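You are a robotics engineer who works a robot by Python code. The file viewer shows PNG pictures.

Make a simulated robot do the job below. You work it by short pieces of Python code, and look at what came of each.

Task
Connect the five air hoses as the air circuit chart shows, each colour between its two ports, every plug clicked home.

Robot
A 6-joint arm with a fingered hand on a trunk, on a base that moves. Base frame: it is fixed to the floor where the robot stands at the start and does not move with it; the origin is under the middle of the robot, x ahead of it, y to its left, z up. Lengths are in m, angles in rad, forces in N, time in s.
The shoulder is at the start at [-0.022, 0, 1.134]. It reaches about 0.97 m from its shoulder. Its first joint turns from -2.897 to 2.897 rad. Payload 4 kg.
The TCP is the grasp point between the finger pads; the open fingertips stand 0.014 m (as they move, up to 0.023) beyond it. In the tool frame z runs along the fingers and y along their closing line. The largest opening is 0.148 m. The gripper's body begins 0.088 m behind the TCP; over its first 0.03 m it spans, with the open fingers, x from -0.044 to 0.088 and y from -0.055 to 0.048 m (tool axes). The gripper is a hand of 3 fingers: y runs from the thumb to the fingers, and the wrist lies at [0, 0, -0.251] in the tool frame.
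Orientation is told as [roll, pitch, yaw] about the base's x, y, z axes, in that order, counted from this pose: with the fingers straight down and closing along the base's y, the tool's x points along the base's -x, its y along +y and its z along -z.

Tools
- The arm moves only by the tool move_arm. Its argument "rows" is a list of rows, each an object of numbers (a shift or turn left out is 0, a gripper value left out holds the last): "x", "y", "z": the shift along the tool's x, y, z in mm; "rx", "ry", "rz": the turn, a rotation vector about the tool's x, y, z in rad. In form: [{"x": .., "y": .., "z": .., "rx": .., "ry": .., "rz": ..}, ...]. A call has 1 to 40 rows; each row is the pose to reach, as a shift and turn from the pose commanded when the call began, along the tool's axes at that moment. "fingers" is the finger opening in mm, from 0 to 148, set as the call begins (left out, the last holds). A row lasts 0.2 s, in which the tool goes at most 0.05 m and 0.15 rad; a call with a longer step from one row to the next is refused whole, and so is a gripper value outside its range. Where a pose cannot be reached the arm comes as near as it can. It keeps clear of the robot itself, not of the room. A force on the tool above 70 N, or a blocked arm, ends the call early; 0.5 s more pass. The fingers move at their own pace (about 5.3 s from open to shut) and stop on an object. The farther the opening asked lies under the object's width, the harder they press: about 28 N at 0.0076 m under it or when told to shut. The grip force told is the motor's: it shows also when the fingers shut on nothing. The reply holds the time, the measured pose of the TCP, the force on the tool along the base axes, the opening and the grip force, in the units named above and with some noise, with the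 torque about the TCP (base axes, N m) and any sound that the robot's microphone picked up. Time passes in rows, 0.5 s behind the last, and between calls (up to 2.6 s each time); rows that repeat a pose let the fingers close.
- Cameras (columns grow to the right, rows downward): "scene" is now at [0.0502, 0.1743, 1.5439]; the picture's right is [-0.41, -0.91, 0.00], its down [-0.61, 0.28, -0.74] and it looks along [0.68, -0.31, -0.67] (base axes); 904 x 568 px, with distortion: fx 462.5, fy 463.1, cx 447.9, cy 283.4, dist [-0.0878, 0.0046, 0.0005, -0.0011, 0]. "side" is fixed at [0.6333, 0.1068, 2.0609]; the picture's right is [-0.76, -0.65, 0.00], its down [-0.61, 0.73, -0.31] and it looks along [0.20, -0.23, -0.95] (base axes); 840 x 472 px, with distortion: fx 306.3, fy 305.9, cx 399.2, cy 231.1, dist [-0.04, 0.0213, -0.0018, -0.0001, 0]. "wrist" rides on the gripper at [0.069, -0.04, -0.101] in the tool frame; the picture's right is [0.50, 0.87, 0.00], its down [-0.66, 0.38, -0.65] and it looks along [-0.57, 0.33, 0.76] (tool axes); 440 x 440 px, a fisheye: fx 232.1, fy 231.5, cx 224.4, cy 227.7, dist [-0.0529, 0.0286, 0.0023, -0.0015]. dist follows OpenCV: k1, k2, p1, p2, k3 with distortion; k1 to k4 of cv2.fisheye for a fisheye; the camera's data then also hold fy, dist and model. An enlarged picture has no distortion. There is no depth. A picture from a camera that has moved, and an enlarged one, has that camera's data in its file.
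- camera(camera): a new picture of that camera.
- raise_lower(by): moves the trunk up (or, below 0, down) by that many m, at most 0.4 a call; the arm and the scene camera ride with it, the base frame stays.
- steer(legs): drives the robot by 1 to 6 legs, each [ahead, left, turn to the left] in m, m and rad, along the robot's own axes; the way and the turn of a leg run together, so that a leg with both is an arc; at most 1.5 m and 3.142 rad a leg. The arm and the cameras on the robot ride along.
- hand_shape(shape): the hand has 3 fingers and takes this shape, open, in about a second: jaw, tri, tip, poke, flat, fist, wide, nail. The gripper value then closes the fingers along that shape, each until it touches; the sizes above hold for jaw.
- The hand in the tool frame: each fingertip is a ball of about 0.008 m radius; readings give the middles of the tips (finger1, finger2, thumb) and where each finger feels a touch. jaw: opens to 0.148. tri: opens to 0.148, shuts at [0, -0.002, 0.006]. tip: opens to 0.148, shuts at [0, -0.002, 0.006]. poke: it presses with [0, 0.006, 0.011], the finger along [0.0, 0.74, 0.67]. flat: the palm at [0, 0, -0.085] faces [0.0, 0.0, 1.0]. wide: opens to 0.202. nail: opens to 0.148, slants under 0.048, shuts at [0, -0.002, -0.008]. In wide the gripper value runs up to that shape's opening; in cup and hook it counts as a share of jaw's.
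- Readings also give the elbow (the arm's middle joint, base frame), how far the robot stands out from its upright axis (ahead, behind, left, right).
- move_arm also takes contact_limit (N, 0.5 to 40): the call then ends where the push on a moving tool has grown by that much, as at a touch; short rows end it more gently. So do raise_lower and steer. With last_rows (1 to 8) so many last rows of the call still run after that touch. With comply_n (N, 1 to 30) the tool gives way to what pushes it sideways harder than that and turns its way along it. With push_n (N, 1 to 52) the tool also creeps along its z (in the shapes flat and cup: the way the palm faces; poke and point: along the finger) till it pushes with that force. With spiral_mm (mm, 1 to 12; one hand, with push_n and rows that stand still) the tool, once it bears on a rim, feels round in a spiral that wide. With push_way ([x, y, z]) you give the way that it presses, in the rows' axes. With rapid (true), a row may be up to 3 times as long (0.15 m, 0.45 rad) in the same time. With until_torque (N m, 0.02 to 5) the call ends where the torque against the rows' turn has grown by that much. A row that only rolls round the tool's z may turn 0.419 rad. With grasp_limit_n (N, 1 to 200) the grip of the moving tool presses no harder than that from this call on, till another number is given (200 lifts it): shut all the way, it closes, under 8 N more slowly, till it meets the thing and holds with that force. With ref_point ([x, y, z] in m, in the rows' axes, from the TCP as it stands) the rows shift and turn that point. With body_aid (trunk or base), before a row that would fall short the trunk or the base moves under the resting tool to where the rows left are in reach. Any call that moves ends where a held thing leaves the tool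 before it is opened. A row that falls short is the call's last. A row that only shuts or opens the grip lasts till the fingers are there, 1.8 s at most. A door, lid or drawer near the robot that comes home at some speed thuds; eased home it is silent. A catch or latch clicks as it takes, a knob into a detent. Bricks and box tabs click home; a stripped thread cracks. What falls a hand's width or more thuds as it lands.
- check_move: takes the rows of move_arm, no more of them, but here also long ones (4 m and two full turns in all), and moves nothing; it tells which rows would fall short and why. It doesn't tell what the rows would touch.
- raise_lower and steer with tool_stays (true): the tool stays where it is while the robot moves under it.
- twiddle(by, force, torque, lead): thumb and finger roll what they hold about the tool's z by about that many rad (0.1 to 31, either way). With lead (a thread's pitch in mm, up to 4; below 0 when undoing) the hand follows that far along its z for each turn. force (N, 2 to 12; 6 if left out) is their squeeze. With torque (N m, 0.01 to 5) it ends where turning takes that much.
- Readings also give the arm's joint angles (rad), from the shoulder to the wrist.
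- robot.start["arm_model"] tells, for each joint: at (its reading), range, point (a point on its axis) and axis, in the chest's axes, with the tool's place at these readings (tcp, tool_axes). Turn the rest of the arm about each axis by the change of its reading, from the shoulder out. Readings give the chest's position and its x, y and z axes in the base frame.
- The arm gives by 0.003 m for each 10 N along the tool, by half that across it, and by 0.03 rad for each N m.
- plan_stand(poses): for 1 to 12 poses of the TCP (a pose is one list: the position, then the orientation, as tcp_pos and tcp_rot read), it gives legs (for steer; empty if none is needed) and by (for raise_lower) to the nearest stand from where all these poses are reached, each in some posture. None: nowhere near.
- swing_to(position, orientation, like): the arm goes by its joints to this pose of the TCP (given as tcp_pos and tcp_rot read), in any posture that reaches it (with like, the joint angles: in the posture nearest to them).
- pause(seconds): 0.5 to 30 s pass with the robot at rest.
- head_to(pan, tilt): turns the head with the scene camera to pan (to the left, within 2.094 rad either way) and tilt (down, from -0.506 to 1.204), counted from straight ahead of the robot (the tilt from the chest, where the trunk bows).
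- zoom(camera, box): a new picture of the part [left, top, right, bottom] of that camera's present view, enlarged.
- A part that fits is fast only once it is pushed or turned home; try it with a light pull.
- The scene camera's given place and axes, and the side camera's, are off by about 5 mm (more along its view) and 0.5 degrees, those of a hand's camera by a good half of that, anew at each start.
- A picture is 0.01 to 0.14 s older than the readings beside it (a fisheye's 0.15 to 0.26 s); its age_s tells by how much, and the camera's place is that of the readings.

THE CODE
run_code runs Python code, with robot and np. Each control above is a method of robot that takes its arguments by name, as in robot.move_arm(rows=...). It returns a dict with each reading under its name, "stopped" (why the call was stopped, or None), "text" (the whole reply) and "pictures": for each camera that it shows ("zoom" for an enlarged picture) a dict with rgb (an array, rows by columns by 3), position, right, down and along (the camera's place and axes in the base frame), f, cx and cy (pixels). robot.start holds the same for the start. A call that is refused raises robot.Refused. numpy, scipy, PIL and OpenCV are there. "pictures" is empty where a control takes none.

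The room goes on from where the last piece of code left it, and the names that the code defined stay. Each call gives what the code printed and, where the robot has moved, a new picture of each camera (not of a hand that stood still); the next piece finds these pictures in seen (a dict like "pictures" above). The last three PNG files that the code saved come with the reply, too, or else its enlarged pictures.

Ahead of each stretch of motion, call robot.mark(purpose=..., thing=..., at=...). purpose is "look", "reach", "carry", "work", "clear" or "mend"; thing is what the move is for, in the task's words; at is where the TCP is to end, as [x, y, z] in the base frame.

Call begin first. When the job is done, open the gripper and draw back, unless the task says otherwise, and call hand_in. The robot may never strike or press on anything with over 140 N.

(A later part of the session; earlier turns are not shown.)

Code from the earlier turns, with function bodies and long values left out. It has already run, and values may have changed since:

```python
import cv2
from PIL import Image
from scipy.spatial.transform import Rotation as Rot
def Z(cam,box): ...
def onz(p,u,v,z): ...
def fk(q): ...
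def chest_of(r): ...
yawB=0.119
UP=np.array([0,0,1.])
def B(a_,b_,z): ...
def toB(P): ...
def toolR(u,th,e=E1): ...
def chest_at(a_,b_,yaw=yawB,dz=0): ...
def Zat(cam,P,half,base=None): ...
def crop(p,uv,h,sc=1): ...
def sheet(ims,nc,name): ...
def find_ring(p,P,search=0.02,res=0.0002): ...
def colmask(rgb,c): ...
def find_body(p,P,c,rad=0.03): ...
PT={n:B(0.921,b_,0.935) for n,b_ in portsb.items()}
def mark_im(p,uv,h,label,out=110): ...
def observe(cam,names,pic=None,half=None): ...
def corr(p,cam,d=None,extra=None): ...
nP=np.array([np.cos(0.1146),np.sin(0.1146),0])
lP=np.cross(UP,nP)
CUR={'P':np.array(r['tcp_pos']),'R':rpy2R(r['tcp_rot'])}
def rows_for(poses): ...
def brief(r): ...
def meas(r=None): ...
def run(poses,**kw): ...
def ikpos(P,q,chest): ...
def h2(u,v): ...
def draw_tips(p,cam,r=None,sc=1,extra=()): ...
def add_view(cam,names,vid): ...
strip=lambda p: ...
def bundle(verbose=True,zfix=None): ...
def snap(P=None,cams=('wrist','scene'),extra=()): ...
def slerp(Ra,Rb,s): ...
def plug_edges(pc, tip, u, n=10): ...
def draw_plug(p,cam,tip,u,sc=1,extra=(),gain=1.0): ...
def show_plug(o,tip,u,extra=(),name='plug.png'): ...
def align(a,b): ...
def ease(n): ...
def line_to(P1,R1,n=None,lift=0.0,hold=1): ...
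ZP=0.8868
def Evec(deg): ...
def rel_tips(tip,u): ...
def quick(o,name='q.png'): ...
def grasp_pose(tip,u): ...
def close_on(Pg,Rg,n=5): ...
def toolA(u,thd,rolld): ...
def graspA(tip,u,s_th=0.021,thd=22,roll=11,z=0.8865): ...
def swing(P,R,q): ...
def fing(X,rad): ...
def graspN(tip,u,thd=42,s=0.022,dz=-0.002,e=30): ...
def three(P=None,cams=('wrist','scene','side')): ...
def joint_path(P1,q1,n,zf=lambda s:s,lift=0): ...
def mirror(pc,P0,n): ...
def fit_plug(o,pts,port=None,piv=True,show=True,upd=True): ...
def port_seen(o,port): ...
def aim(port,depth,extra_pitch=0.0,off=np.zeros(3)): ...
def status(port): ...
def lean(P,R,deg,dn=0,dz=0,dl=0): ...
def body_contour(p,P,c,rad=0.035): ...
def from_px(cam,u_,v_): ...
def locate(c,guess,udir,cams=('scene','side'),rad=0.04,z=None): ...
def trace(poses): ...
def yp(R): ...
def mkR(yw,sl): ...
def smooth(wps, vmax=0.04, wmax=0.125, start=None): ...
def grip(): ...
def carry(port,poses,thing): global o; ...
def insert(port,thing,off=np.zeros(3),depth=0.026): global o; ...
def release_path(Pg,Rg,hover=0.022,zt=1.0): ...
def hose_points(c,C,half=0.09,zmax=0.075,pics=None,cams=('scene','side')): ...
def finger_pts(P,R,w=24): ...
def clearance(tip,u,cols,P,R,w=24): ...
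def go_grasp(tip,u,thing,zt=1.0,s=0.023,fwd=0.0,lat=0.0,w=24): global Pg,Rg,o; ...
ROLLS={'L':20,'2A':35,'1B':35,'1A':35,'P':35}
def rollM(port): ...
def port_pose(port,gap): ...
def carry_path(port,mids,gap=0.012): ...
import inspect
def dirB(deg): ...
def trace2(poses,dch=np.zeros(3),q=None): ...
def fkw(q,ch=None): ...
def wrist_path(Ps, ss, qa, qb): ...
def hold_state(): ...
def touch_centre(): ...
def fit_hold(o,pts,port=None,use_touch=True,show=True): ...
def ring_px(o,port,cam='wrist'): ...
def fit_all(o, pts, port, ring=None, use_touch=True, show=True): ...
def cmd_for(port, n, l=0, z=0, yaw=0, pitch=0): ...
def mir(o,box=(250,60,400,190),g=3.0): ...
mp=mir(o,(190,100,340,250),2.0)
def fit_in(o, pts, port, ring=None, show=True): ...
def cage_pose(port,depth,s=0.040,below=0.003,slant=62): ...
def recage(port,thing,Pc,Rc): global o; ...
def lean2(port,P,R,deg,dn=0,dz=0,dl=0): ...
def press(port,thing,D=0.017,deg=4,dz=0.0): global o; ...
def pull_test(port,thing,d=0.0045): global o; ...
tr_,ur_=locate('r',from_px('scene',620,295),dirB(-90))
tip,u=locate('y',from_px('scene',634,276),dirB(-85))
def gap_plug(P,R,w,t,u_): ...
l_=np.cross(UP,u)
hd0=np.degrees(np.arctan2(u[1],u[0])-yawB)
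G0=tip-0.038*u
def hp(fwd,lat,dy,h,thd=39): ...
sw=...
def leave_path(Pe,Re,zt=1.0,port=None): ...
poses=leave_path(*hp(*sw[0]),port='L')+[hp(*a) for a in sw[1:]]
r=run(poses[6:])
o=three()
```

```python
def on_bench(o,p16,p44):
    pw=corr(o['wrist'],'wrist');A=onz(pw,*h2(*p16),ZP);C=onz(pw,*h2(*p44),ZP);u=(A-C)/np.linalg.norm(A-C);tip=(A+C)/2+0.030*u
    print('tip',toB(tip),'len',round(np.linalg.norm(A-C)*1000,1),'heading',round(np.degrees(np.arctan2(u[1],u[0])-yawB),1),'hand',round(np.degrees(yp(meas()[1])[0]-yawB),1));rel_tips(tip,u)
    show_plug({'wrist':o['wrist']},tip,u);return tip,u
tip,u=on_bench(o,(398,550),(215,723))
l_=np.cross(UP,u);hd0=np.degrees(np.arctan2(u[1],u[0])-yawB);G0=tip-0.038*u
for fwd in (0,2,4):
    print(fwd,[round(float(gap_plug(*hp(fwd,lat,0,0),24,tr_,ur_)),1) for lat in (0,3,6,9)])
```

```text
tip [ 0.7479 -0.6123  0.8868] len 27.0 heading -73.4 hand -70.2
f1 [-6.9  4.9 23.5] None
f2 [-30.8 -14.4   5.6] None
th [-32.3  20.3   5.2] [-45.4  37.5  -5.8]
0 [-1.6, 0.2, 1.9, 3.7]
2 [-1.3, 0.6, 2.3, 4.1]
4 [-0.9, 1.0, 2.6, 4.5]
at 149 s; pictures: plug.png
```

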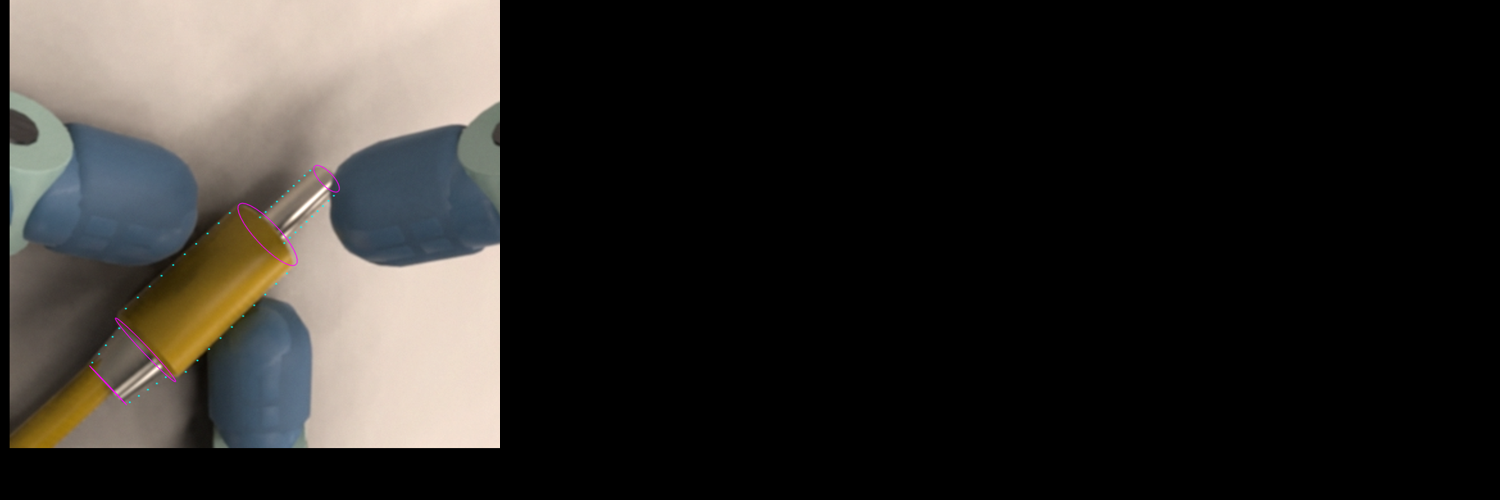

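```python
Pg,Rg=hp(0,6,2,0)
robot.mark(purpose='reach',thing='other yellow hose plug',at=Pg.tolist())
r=run([hp(4,4.5,2.6,4),hp(0,6,2,3),hp(-0.5,6,2,1.5)])
def grip():
    global o
    r=run([(Pg-UP*h,Rg) for h in (0.0005,0.0015,0.0025,0.0025,0.0025,0.0025,0.0025,0.0025)],fingers=0,grasp_limit_n=7)
    rel_tips(tip,u);hold_state();o=three(cams=('wrist',));quick(o)
grip()
```

```text
t: 150.3 | tcp_pos: [0.8094, -0.4892, 0.89] | tcp_rot: [0.38, 0.576, 2.653] | contact_force: [1.3, -1.6, 5.4] | wrist_torque: [0.09, -0.05, -0.02] | width: 0.0245 | gripper_force: 0.1 | fingertips: [[0.018, 0.0098, -0.0074], [-0.017, 0.0089, -0.0088], [-0.0008, -0.0191, -0.0077]] | touch: [-, [-0.0393, 0.0183, -0.0077], [-0.0053, -0.0424, -0.0078]] | joint angles: [0.283, 0.73, 0.0, 1.716, 1.84, -0.529, 0.028] | joints allow a turn about the tool's z of: [2.967, -2.967] | chest position: [0.1912, -0.2654, 1.1379]
  err mm [-0.1316  1.1684 -0.0982] rot [ 0.0037 -0.0015  0.0015]
t: 152.0 | tcp_pos: [0.8095, -0.4893, 0.8886] | tcp_rot: [0.378, 0.576, 2.651] | contact_force: [0.7, 2.1, 8.3] | mean force: [0.48, 1.59, 9.31] | wrist_torque: [0.12, -0.05, -0.05] | width: 0.0119 | gripper_force: 6.9 | fingertips: [[0.0089, 0.0057, -0.0113], [-0.0117, 0.0093, -0.0078], [-0.0002, -0.0141, -0.0078]] | touch: [[0.0034, 0.0017, -0.0041], [-0.0105, 0.0027, -0.0022], [-0.0035, -0.0093, -0.0028]] | joint angles: [0.281, 0.733, 0.0, 1.714, 1.836, -0.527, 0.035] | joints allow a turn about the tool's z of: [2.967, -2.967] | chest position: [0.1911, -0.2654, 1.1374]
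  err mm [-0.1873  1.5363  2.5018] rot [ 0.0052 -0.0023  0.0006]
f1 [-28.6   6.1  17.2] [-29.4   6.8   7.4]
f2 [-38.4  -7.6   4.4] [-36.9  -1.2  -1.4]
th [-40.7  18.3   3.4] [-37.7  12.6  -0.8]
f1 r,z 10.6 -11.299999999999999 touch [True, True, True] w 0.0119
at 152 s; pictures: scene, wrist, side, w.png
```

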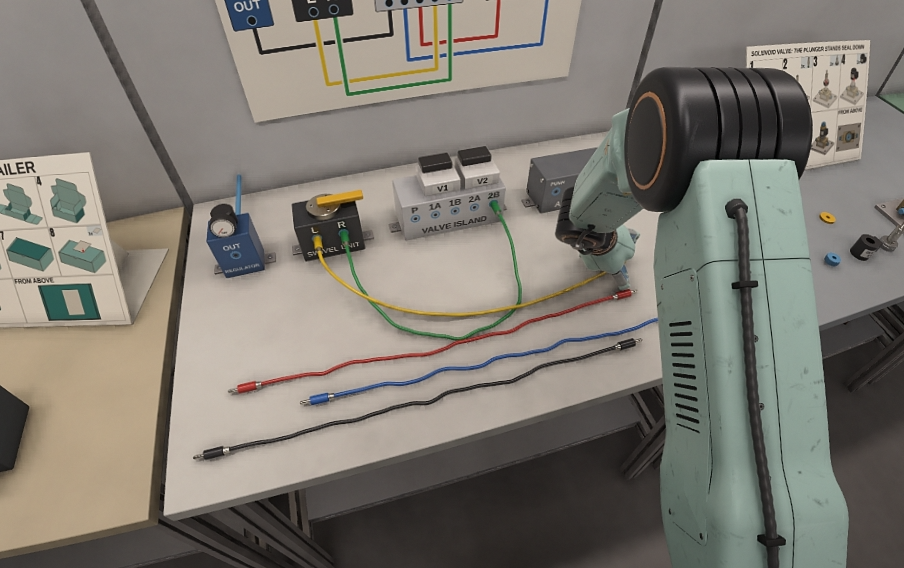

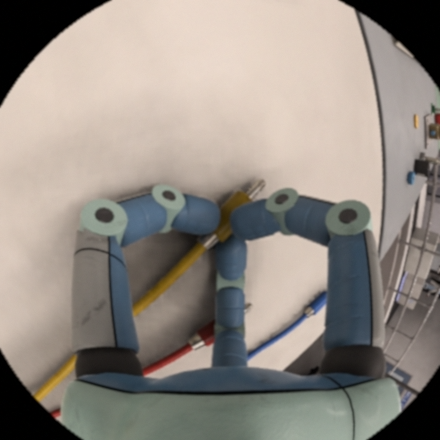

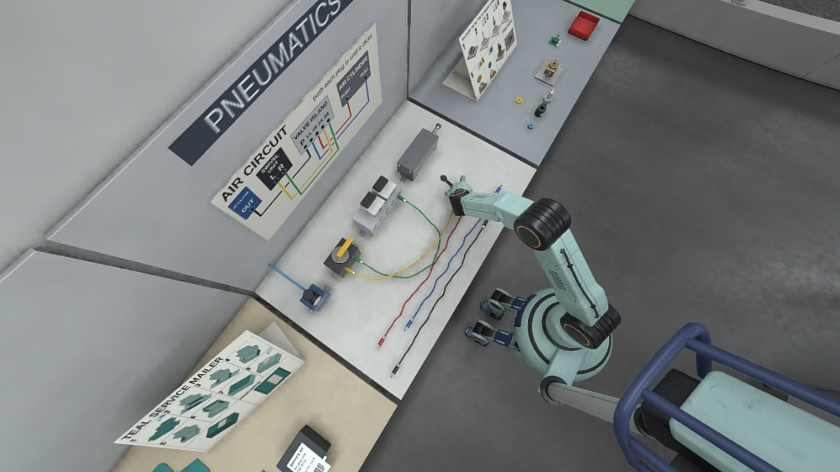

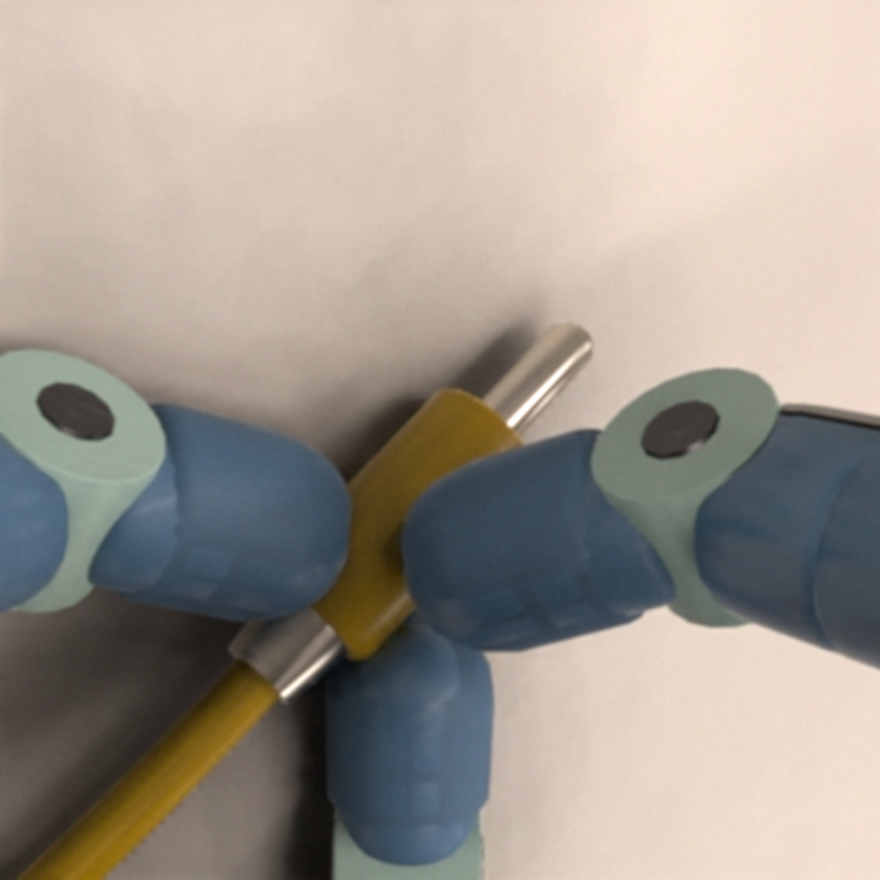

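```python
HOLD0=dict(tip=np.array([0.0168,0.0097,0.0225]),u=np.array([0.612,0.354,0.707]))
ROLLS['2A']=15
poses=carry_path('2A',[(0.79,-0.52,0.952,0.35,42),(0.855,-0.395,0.962,0.85,45)],gap=0.010)
assert trace(poses)
print([toB(P).round(3).tolist() for P,R in poses])
def carry(port,poses,thing):
    global o,mp
    robot.mark(purpose='carry',thing=thing,at=poses[-1][0].tolist())
    r=run(poses[:-1],grasp_limit_n=9);hold_state()
    o=three();quick(o);mp=mir(o,(250,10,430,190),1.3);return r
r=carry('2A',poses,'other yellow hose plug')
```

```text
rows 19 ok True q end [ 0.03  0.68  0.    1.73  0.71 -0.25  0.15] max dq [0.02 0.04 0.   0.05 0.22 0.03 0.15] q5 -0.55 -0.25 step 0.026 0.115
[[0.746, -0.583, 0.888], [0.746, -0.583, 0.892], [0.746, -0.583, 0.899], [0.746, -0.583, 0.916], [0.748, -0.581, 0.929], [0.759, -0.566, 0.939], [0.77, -0.551, 0.945], [0.781, -0.534, 0.949], [0.792, -0.516, 0.953], [0.803, -0.497, 0.955], [0.815, -0.475, 0.957], [0.826, -0.453, 0.959], [0.838, -0.43, 0.961], [0.849, -0.406, 0.962], [0.86, -0.383, 0.96], [0.869, -0.36, 0.949], [0.879, -0.348, 0.938], [0.89, -0.348, 0.936], [0.89, -0.348, 0.936]]
t: 156.1 | tcp_pos: [0.9239, -0.2386, 0.9346] | tcp_rot: [0.69, 0.484, -2.216] | contact_force: [0.0, -0.4, -0.7] | wrist_torque: [0.04, -0.04, 0.05] | width: 0.0109 | gripper_force: 6.5 | fingertips: [[0.0086, 0.0054, -0.0088], [-0.0117, 0.0093, -0.0078], [-0.0002, -0.0141, -0.0078]] | touch: [[0.0045, 0.0023, -0.0029], [-0.0097, 0.0021, -0.0026], [-0.0041, -0.0087, -0.0023]] | joint angles: [0.03, 0.675, 0.0, 1.735, 0.693, -0.255, 0.171] | joints allow a turn about the tool's z of: [2.793, -3.142] | chest position: [0.193, -0.266, 1.1376]
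  err mm [-1.1889  1.5835 -1.0474] rot [ 0.0038 -0.0012  0.0026]
f1 r,z 10.1 -8.8 touch [True, True, True] w 0.0109
at 156 s; pictures: scene, wrist, side, s.png, sd.png, m.png
```

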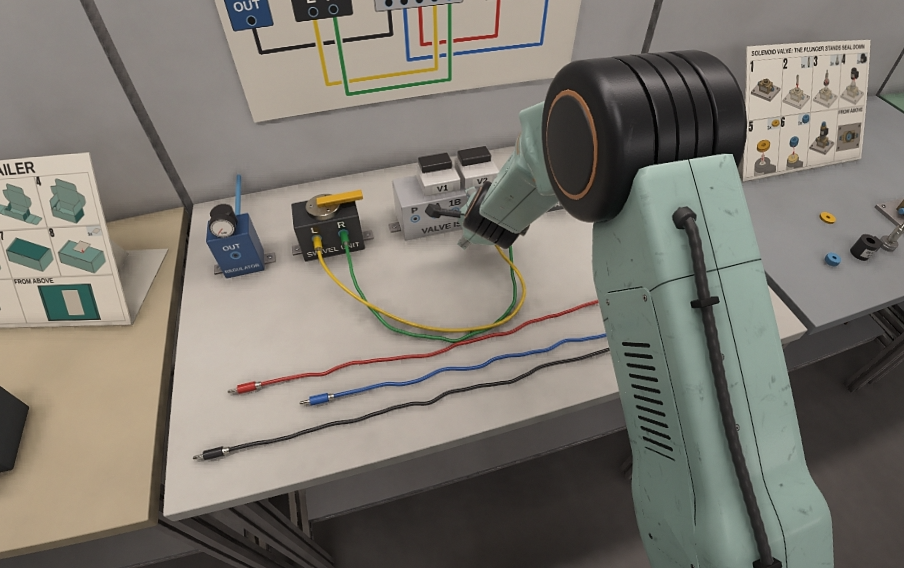

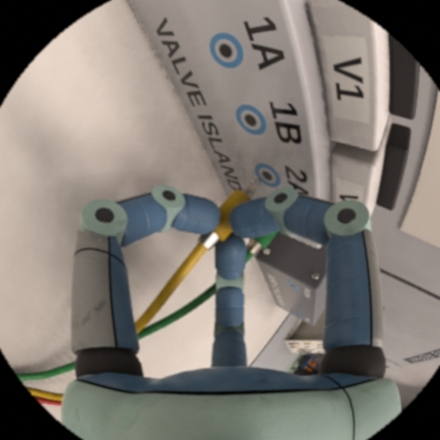

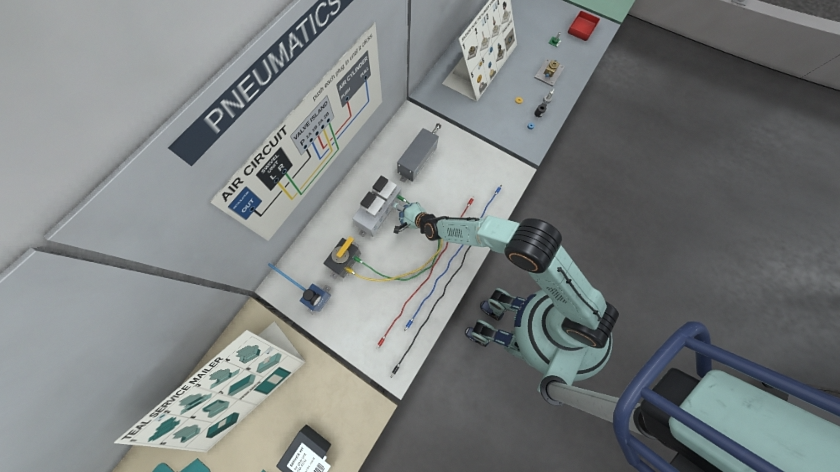

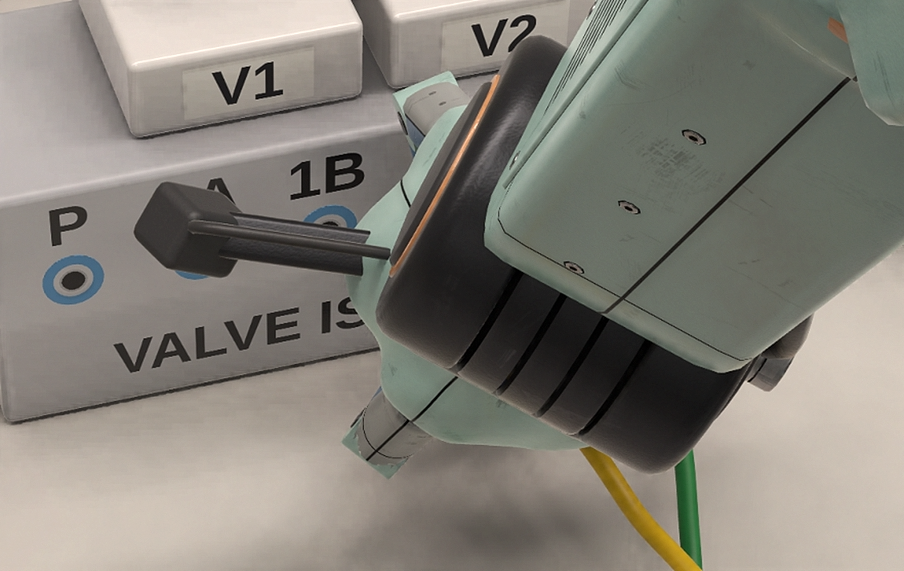

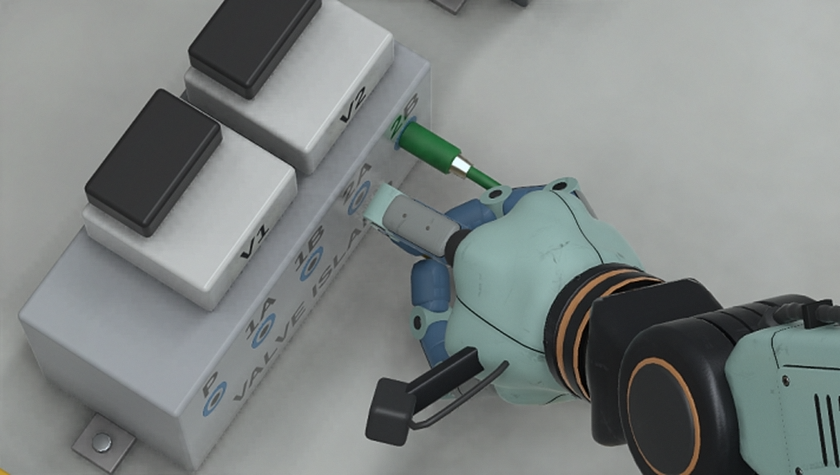

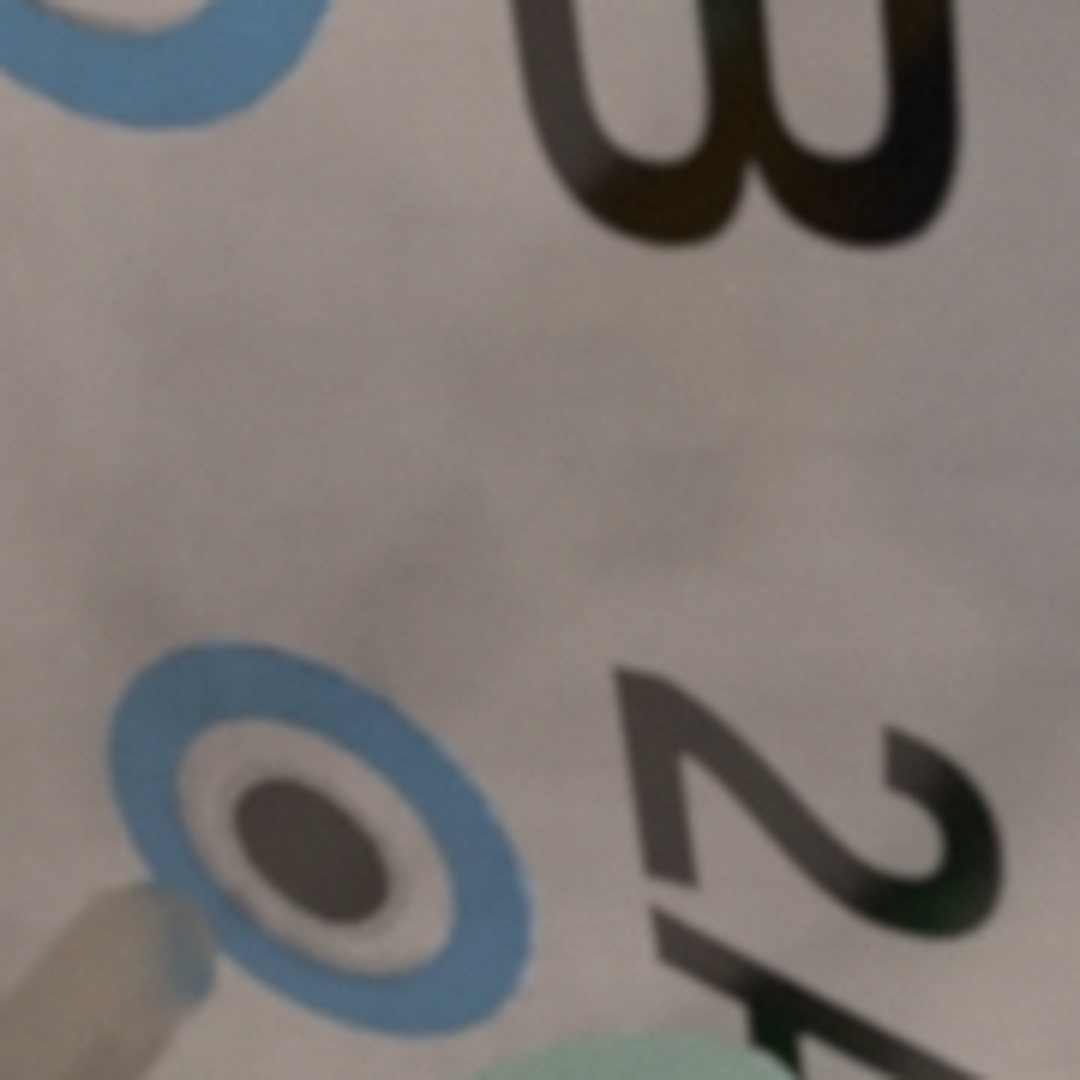

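```python
def avgZ(cam,box,n=4):
    ps=[Z(cam,box) for i in range(n)];p=dict(ps[-1]);p['rgb']=np.mean([x['rgb'].astype(float) for x in ps],0);return p
def mirror_view(box=(250,10,430,190),n=4):
    p=avgZ('wrist',[160,130,310,280],n);x0,y0,x1,y1=box;c=cv2.GaussianBlur(p['rgb'][y0:y1,x0:x1],(0,0),1.0)
    g=c.mean(2,keepdims=True);m=np.median(g);ch_=(c-g)-np.median((c-g).reshape(-1,3),0)*g/m
    Image.fromarray(np.clip(128+(g-m)*6+ch_*14,0,255).astype(np.uint8)).resize(((x1-x0)*5,(y1-y0)*5),Image.BICUBIC).save('m.png')
    return lambda a,b:(2*(x0+a/5),2*(y0+b/5))
quick({'wrist':o['wrist']});mp=mirror_view()
```

```text
at 156 s; pictures: w.png, m.png
```

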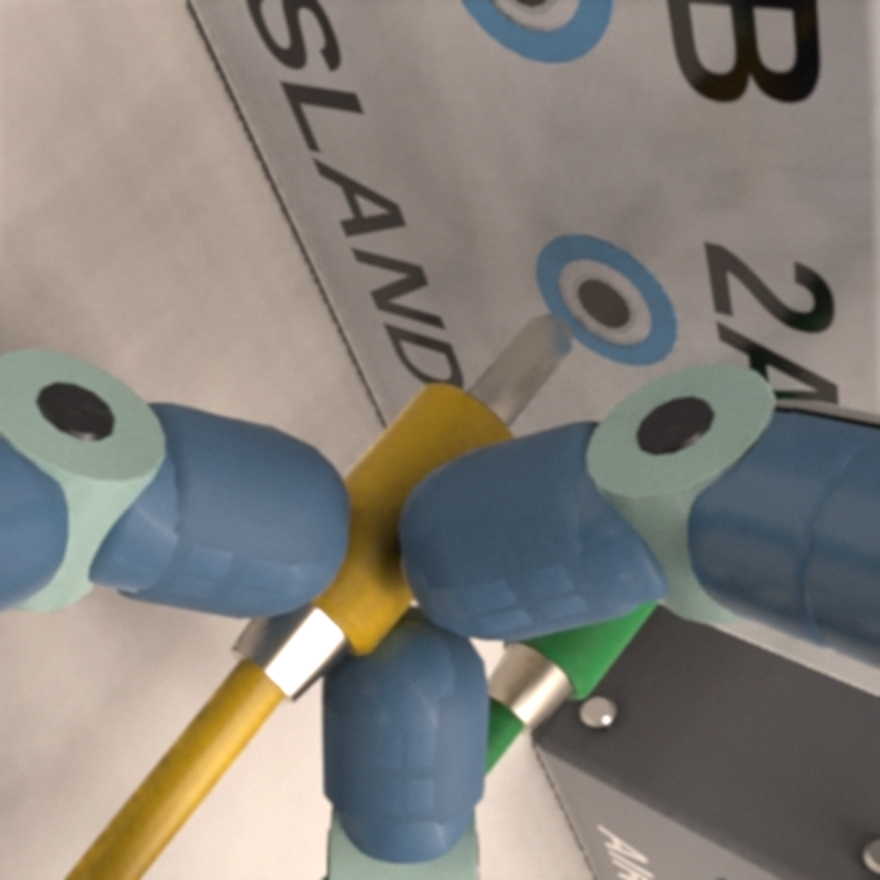

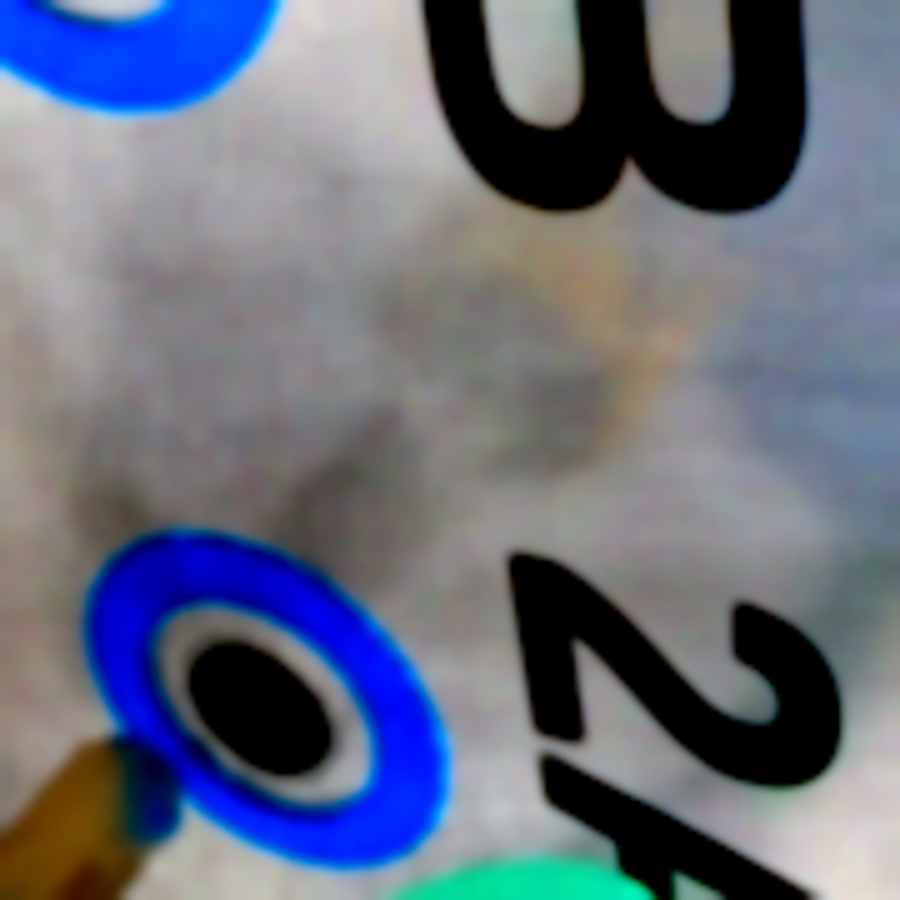

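```python
def more_rings(names):
    out=[];base=robot.camera(camera='wrist')['pictures']['wrist']
    for n in names:
        pc=corr(Zat('wrist',PT[n],45,base),'wrist');uv,q=find_ring(pc,PT[n],0.006)
        if q>0.6: out.append((pc,PT[n],np.array(uv)))
        else: print(n,'ring poor',q)
    return out
src=inspect.getsource(fit_all).replace("use_touch=True,show=True)","use_touch=True,show=True,xr=())").replace("        if rg is not None: out+=er(w,PT[port],rg,0.0002)\n","        if rg is not None: out+=er(w,PT[port],rg,0.0002)\n        for pc,X,uv in xr: out+=er(pc,X-d,uv,0.0004)\n")
exec(src);SRC={'fit_all':src}
xr=more_rings(['1B','1A'])
t_,u_=fit_all(o,{'wrist':{0:(555,328),52:(264,675)}},'2A',xr=xr,show=False)
t_,u_=fit_all(o,{'wrist':{0:(555,328),52:(264,675)},'mirror':{16:mp(492,372)}},'2A',xr=xr)
```

```text
cost 4.0 sd [ 0.5  0.5  0.5 13.2 11.6  0.4  0.3  0.3] ring [605. 302.] hand off [ 1.   1.  -1.7] | tool [18.8 11.9 23.3] from z 44.5 az 29.8
tip-port (n,l,z) mm [-7.6  2.2 -1.1] yaw,pitch deg [ 0.2 -0.4]
f1 [-31.4   4.1  13.3] [-30.7   2.7   5.6]
f2 [-41.6 -12.    5.3] [-39.2  -6.2  -1.4]
th [-42.8  12.9  -2.6] [-39.4   5.4  -5.1]
cost 5.2 sd [ 0.3  0.4  0.4 13.1 11.5  0.3  0.2  0.3] ring [605. 302.] hand off [ 1.4  0.8 -2. ] | tool [18.7 12.  23.6] from z 44.7 az 29.6
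tip-port (n,l,z) mm [-7.1  1.7 -1.6] yaw,pitch deg [ 0.4 -0.3]
f1 [-31.5   4.5  13.6] [-30.9   3.1   5.9]
f2 [-41.8 -11.6   5.6] [-39.4  -5.8  -1.1]
th [-43.   13.3  -2.2] [-39.6   5.8  -4.8]
at 156 s; pictures: plug.png
```

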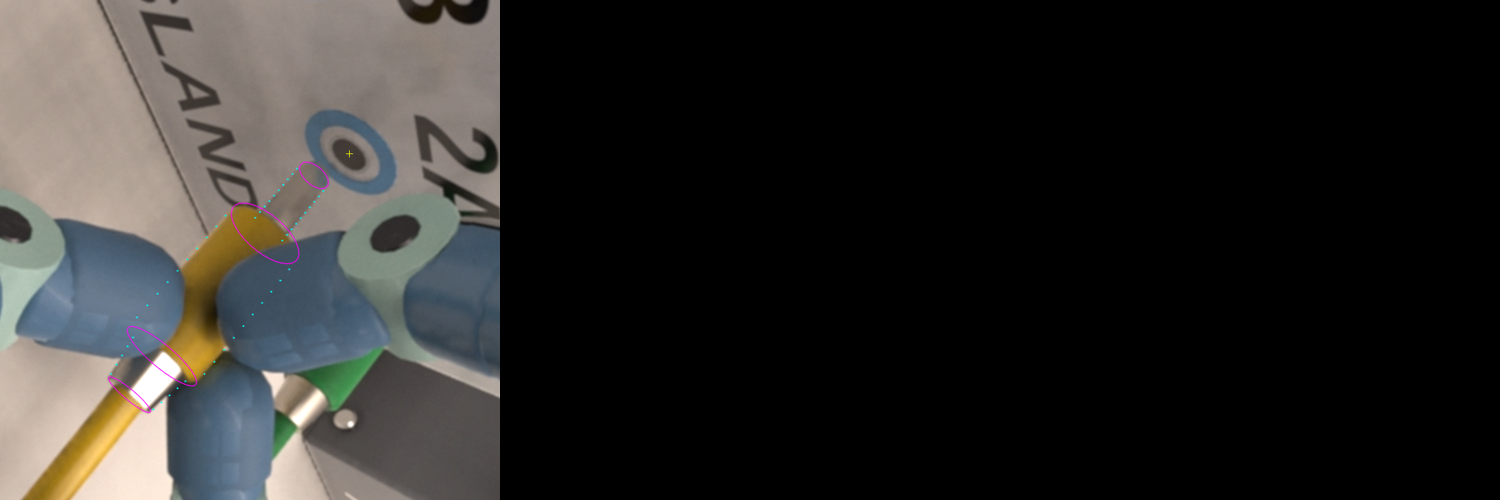

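```python
def to_mouth(port,thing,t_,u_,keep=0.3):
    global o,mp
    n0=(t_-PT[port])@nP*1000;yw,pt=np.degrees([np.arcsin(u_@lP),np.arcsin(u_[2])])
    l0,z0=[(t_-PT[port])@v*1000 for v in (lP,UP)];k=3 if max(abs(yw),abs(pt))<12 else 4
    poses=[]
    for s in np.linspace(0,1,k+1)[1:]:
        g=min(1,s*1.3);f=1-(1-keep)*s;poses.append(cmd_for(port,n0+(-0.5-n0)*s,l0*(1-g),z0*(1-g),yw*f,pt*f))
    assert trace(poses)
    robot.mark(purpose='carry',thing=thing,at=poses[-1][0].tolist())
    r=run(poses);hold_state()
    o=three(cams=('wrist','side'));quick({'wrist':o['wrist']});mp=mir(o,(200,70,350,220),1.6)
to_mouth('2A','other yellow hose plug',t_,u_)
```

```text
rows 3 ok True q end [ 0.03  0.68  0.    1.71  0.75 -0.25  0.11] max dq [0.   0.   0.   0.01 0.03 0.   0.03] q5 -0.25 -0.25 step 0.002 0.002
t: 157.2 | tcp_pos: [0.9317, -0.2391, 0.9358] | tcp_rot: [0.69, 0.484, -2.218] | contact_force: [0.5, -0.9, -0.3] | wrist_torque: [-0.02, 0.0, -0.03] | width: 0.0101 | gripper_force: 7.1 | fingertips: [[0.0069, 0.0039, -0.0104], [-0.0126, 0.0088, -0.0073], [-0.0002, -0.0141, -0.0078]] | touch: [[0.002, 0.0024, -0.0022], [-0.0102, 0.0028, -0.0022], [-0.0034, -0.0089, -0.002]] | joint angles: [0.03, 0.686, 0.0, 1.707, 0.733, -0.241, 0.127] | joints allow a turn about the tool's z of: [2.793, -3.142] | chest position: [0.1929, -0.2659, 1.1376]
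  err mm [-0.0861  1.7569 -1.313 ] rot [0.0034 0.002  0.0052]
f1 r,z 7.9 -10.4 touch [True, True, True] w 0.0101
at 157 s; pictures: scene, wrist, side, w.png, m.png
```

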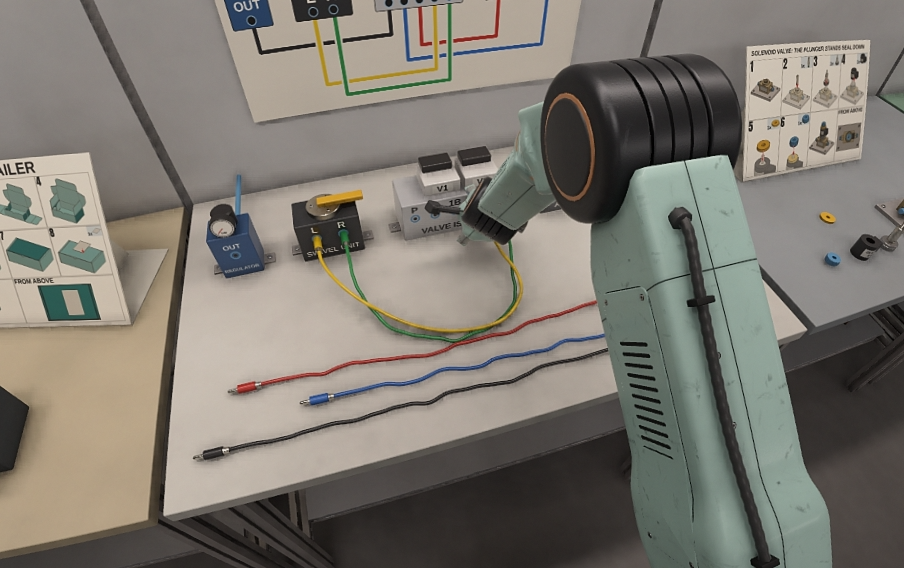

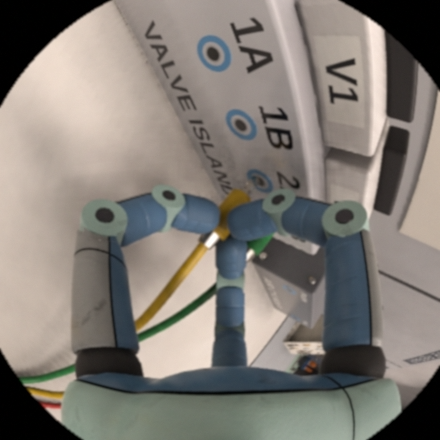

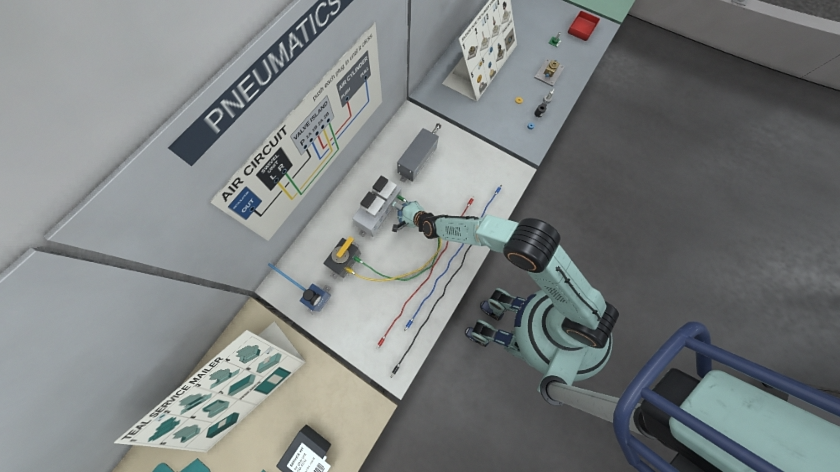

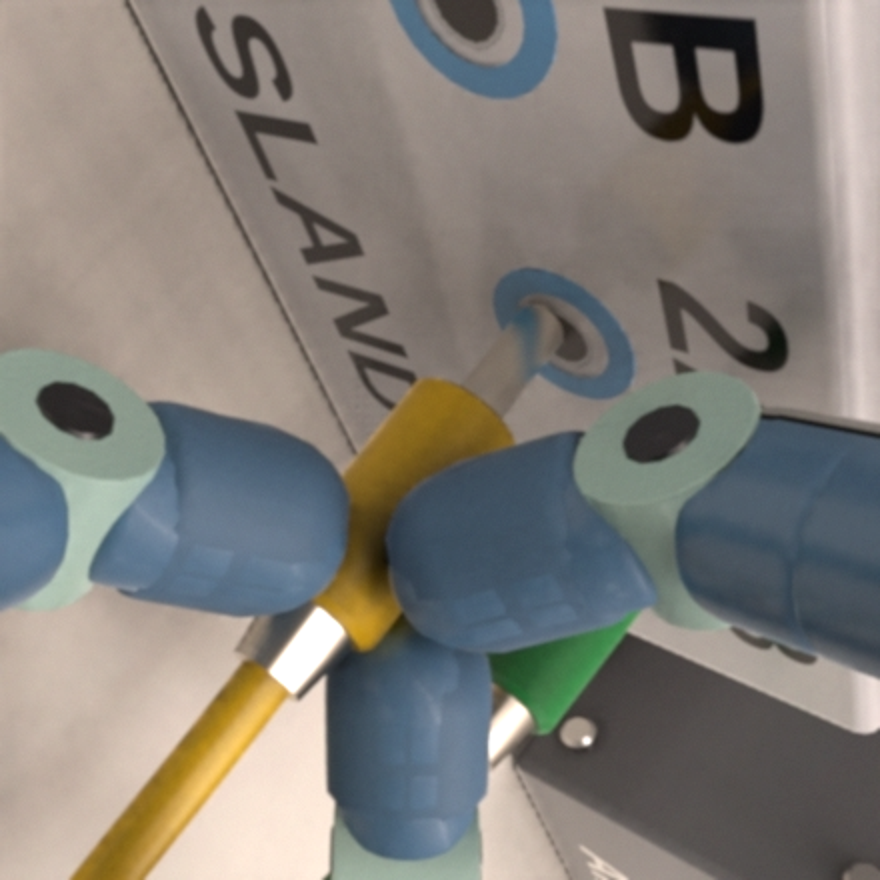

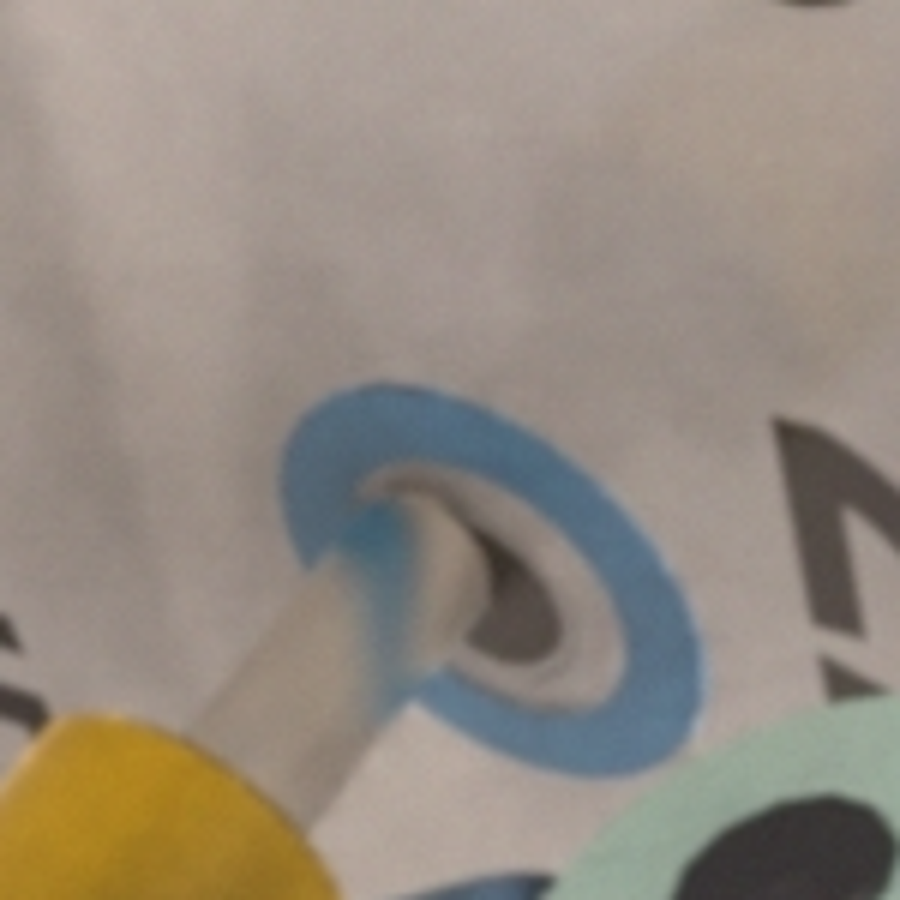

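```python
xr=more_rings(['1B','1A']);tp=mp(438,537);rg=mp(486,585)
t_,u_=fit_all(o,{'wrist':{0:tp,52:(268,673)}},'2A',ring=rg,xr=xr,show=True)
mp=mirror_view((220,30,400,210))
```

```text
cost 0.6 sd [ 0.5  0.5  0.5 14.3 12.5  0.4  0.3  0.3] ring [562. 335.] hand off [-0.1  0.2 -0.3] | tool [18.9  9.3 26.7] from z 44.6 az 26.4
tip-port (n,l,z) mm [ 0.5  1.3 -2.2] yaw,pitch deg [ 2.4 -1. ]
f1 [-35.6   4.5  16. ] [-33.4   0.9   7.4]
f2 [-44.2 -11.8   7.5] [-40.9  -6.9   1.8]
th [-43.9  13.3   0.7] [-40.1   6.2  -1.8]
at 157 s; pictures: plug.png, m.png
```

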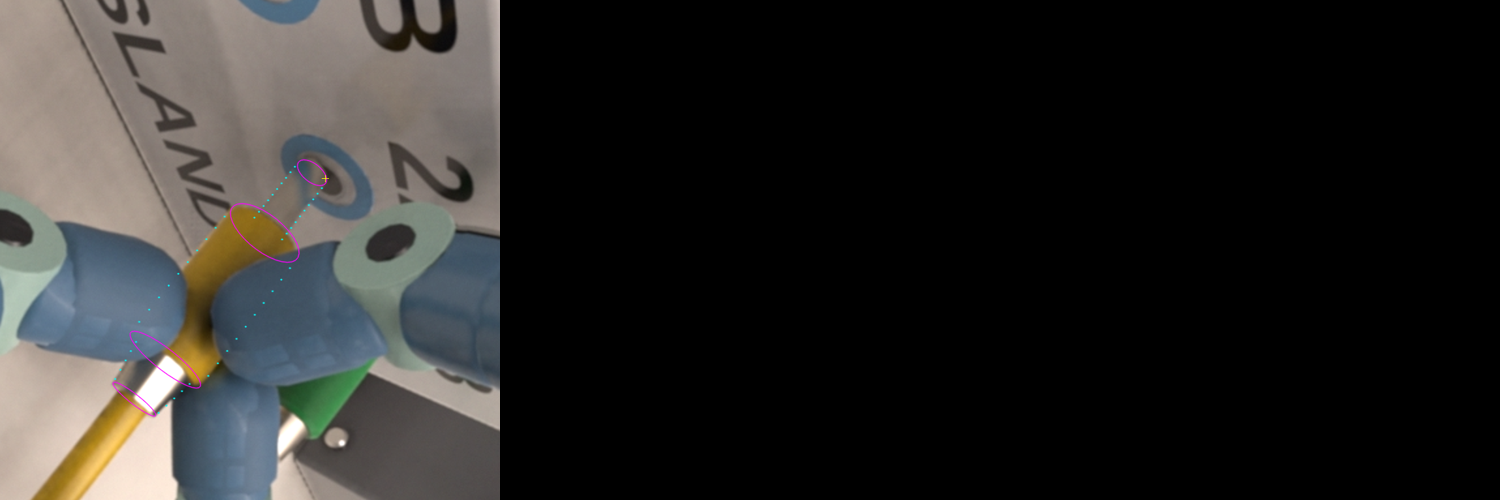

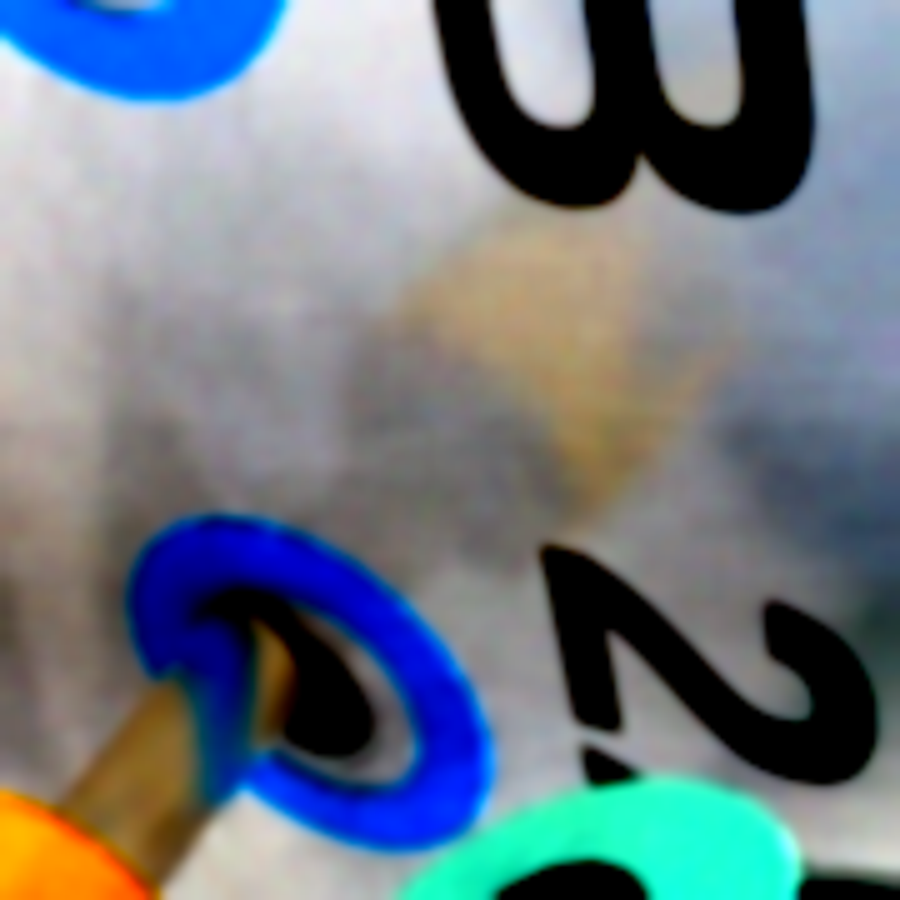

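```python
t_,u_=fit_all(o,{'wrist':{0:tp,52:(268,673)},'mirror':{16:mp(457,442)}},'2A',ring=rg,xr=xr,show=False)
def feed(port,thing,t_,u_,over=1.1,D=12.5,lim=5,bias=(0,0)):
    global o
    n0,l0,z0=[(t_-PT[port])@v*1000 for v in (nP,lP,UP)];yw,pt=np.degrees([np.arcsin(u_@lP),np.arcsin(u_[2])])
    l1,z1=l0*(1-over)+bias[0],z0*(1-over)+bias[1];n0=min(n0,0.3)
    rows_=[(n0-0.2,0.25*l0+0.75*l1,0.25*z0+0.75*z1,0.85),(n0+0.4,l1,z1,0.7)] if np.hypot(l0,z0)>0.9 else [(n0+0.6,l1,z1,0.7)]
    rows_+=[(n,l1,z1,f) for n,f in [(2.0,0.5),(4,0.3),(6.5,0.1),(9.5,0),(D,0)]]
    poses=[cmd_for(port,n,l,z,yw*f,pt*f) for n,l,z,f in rows_]
    robot.mark(purpose='work',thing=thing,at=poses[-2][0].tolist())
    r=run(poses,contact_limit=lim);hold_state();status(port)
    o=three(cams=('wrist','side'));quick(o);return r
assert np.linalg.norm(t_-PT['2A'])<0.004
r=feed('2A','other yellow hose plug',t_,u_)
```

```text
cost 0.8 sd [ 0.3  0.4  0.4 13.9 12.2  0.3  0.2  0.3] ring [562. 335.] hand off [-0.2  0.3 -0.2] | tool [19.   9.2 26.5] from z 44.5 az 26.4
tip-port (n,l,z) mm [ 0.3  1.5 -2. ] yaw,pitch deg [ 2.3 -1.1]
f1 [-35.6   4.3  15.9] [-33.3   0.7   7.2]
f2 [-44.1 -12.    7.3] [-40.8  -7.1   1.6]
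th [-43.8  13.1   0.5] [-40.1   6.   -1.9]
t: 159.1 | tcp_pos: [0.9437, -0.239, 0.9385] | tcp_rot: [0.709, 0.494, -2.252] | contact_force: [-2.5, -1.0, -0.4] | wrist_torque: [0.02, -0.02, 0.02] | width: 0.0093 | gripper_force: 9.3 | fingertips: [[0.0049, 0.0036, -0.0111], [-0.0109, 0.009, -0.0081], [0.0005, -0.0137, -0.0067]] | touch: [[0.0005, 0.0004, -0.0053], [-0.0094, 0.0029, -0.0011], [-0.0037, -0.0089, -0.0007]] | joint angles: [0.016, 0.709, 0.0, 1.663, 0.887, -0.271, 0.016] | joints allow a turn about the tool's z of: [2.967, -2.967] | chest position: [0.1927, -0.2659, 1.1376]
  err mm [-0.248   0.7538 -0.1904] rot [-0.0012  0.0018  0.0029]
f1 r,z 6.0 -11.1 touch [True, True, True] w 0.0093
nominal tip-port [12.5 -1.5  1.6] force n,l,z [-2.6 -0.7 -0.4]
at 159 s; pictures: scene, wrist, side, w.png, sd.png
```

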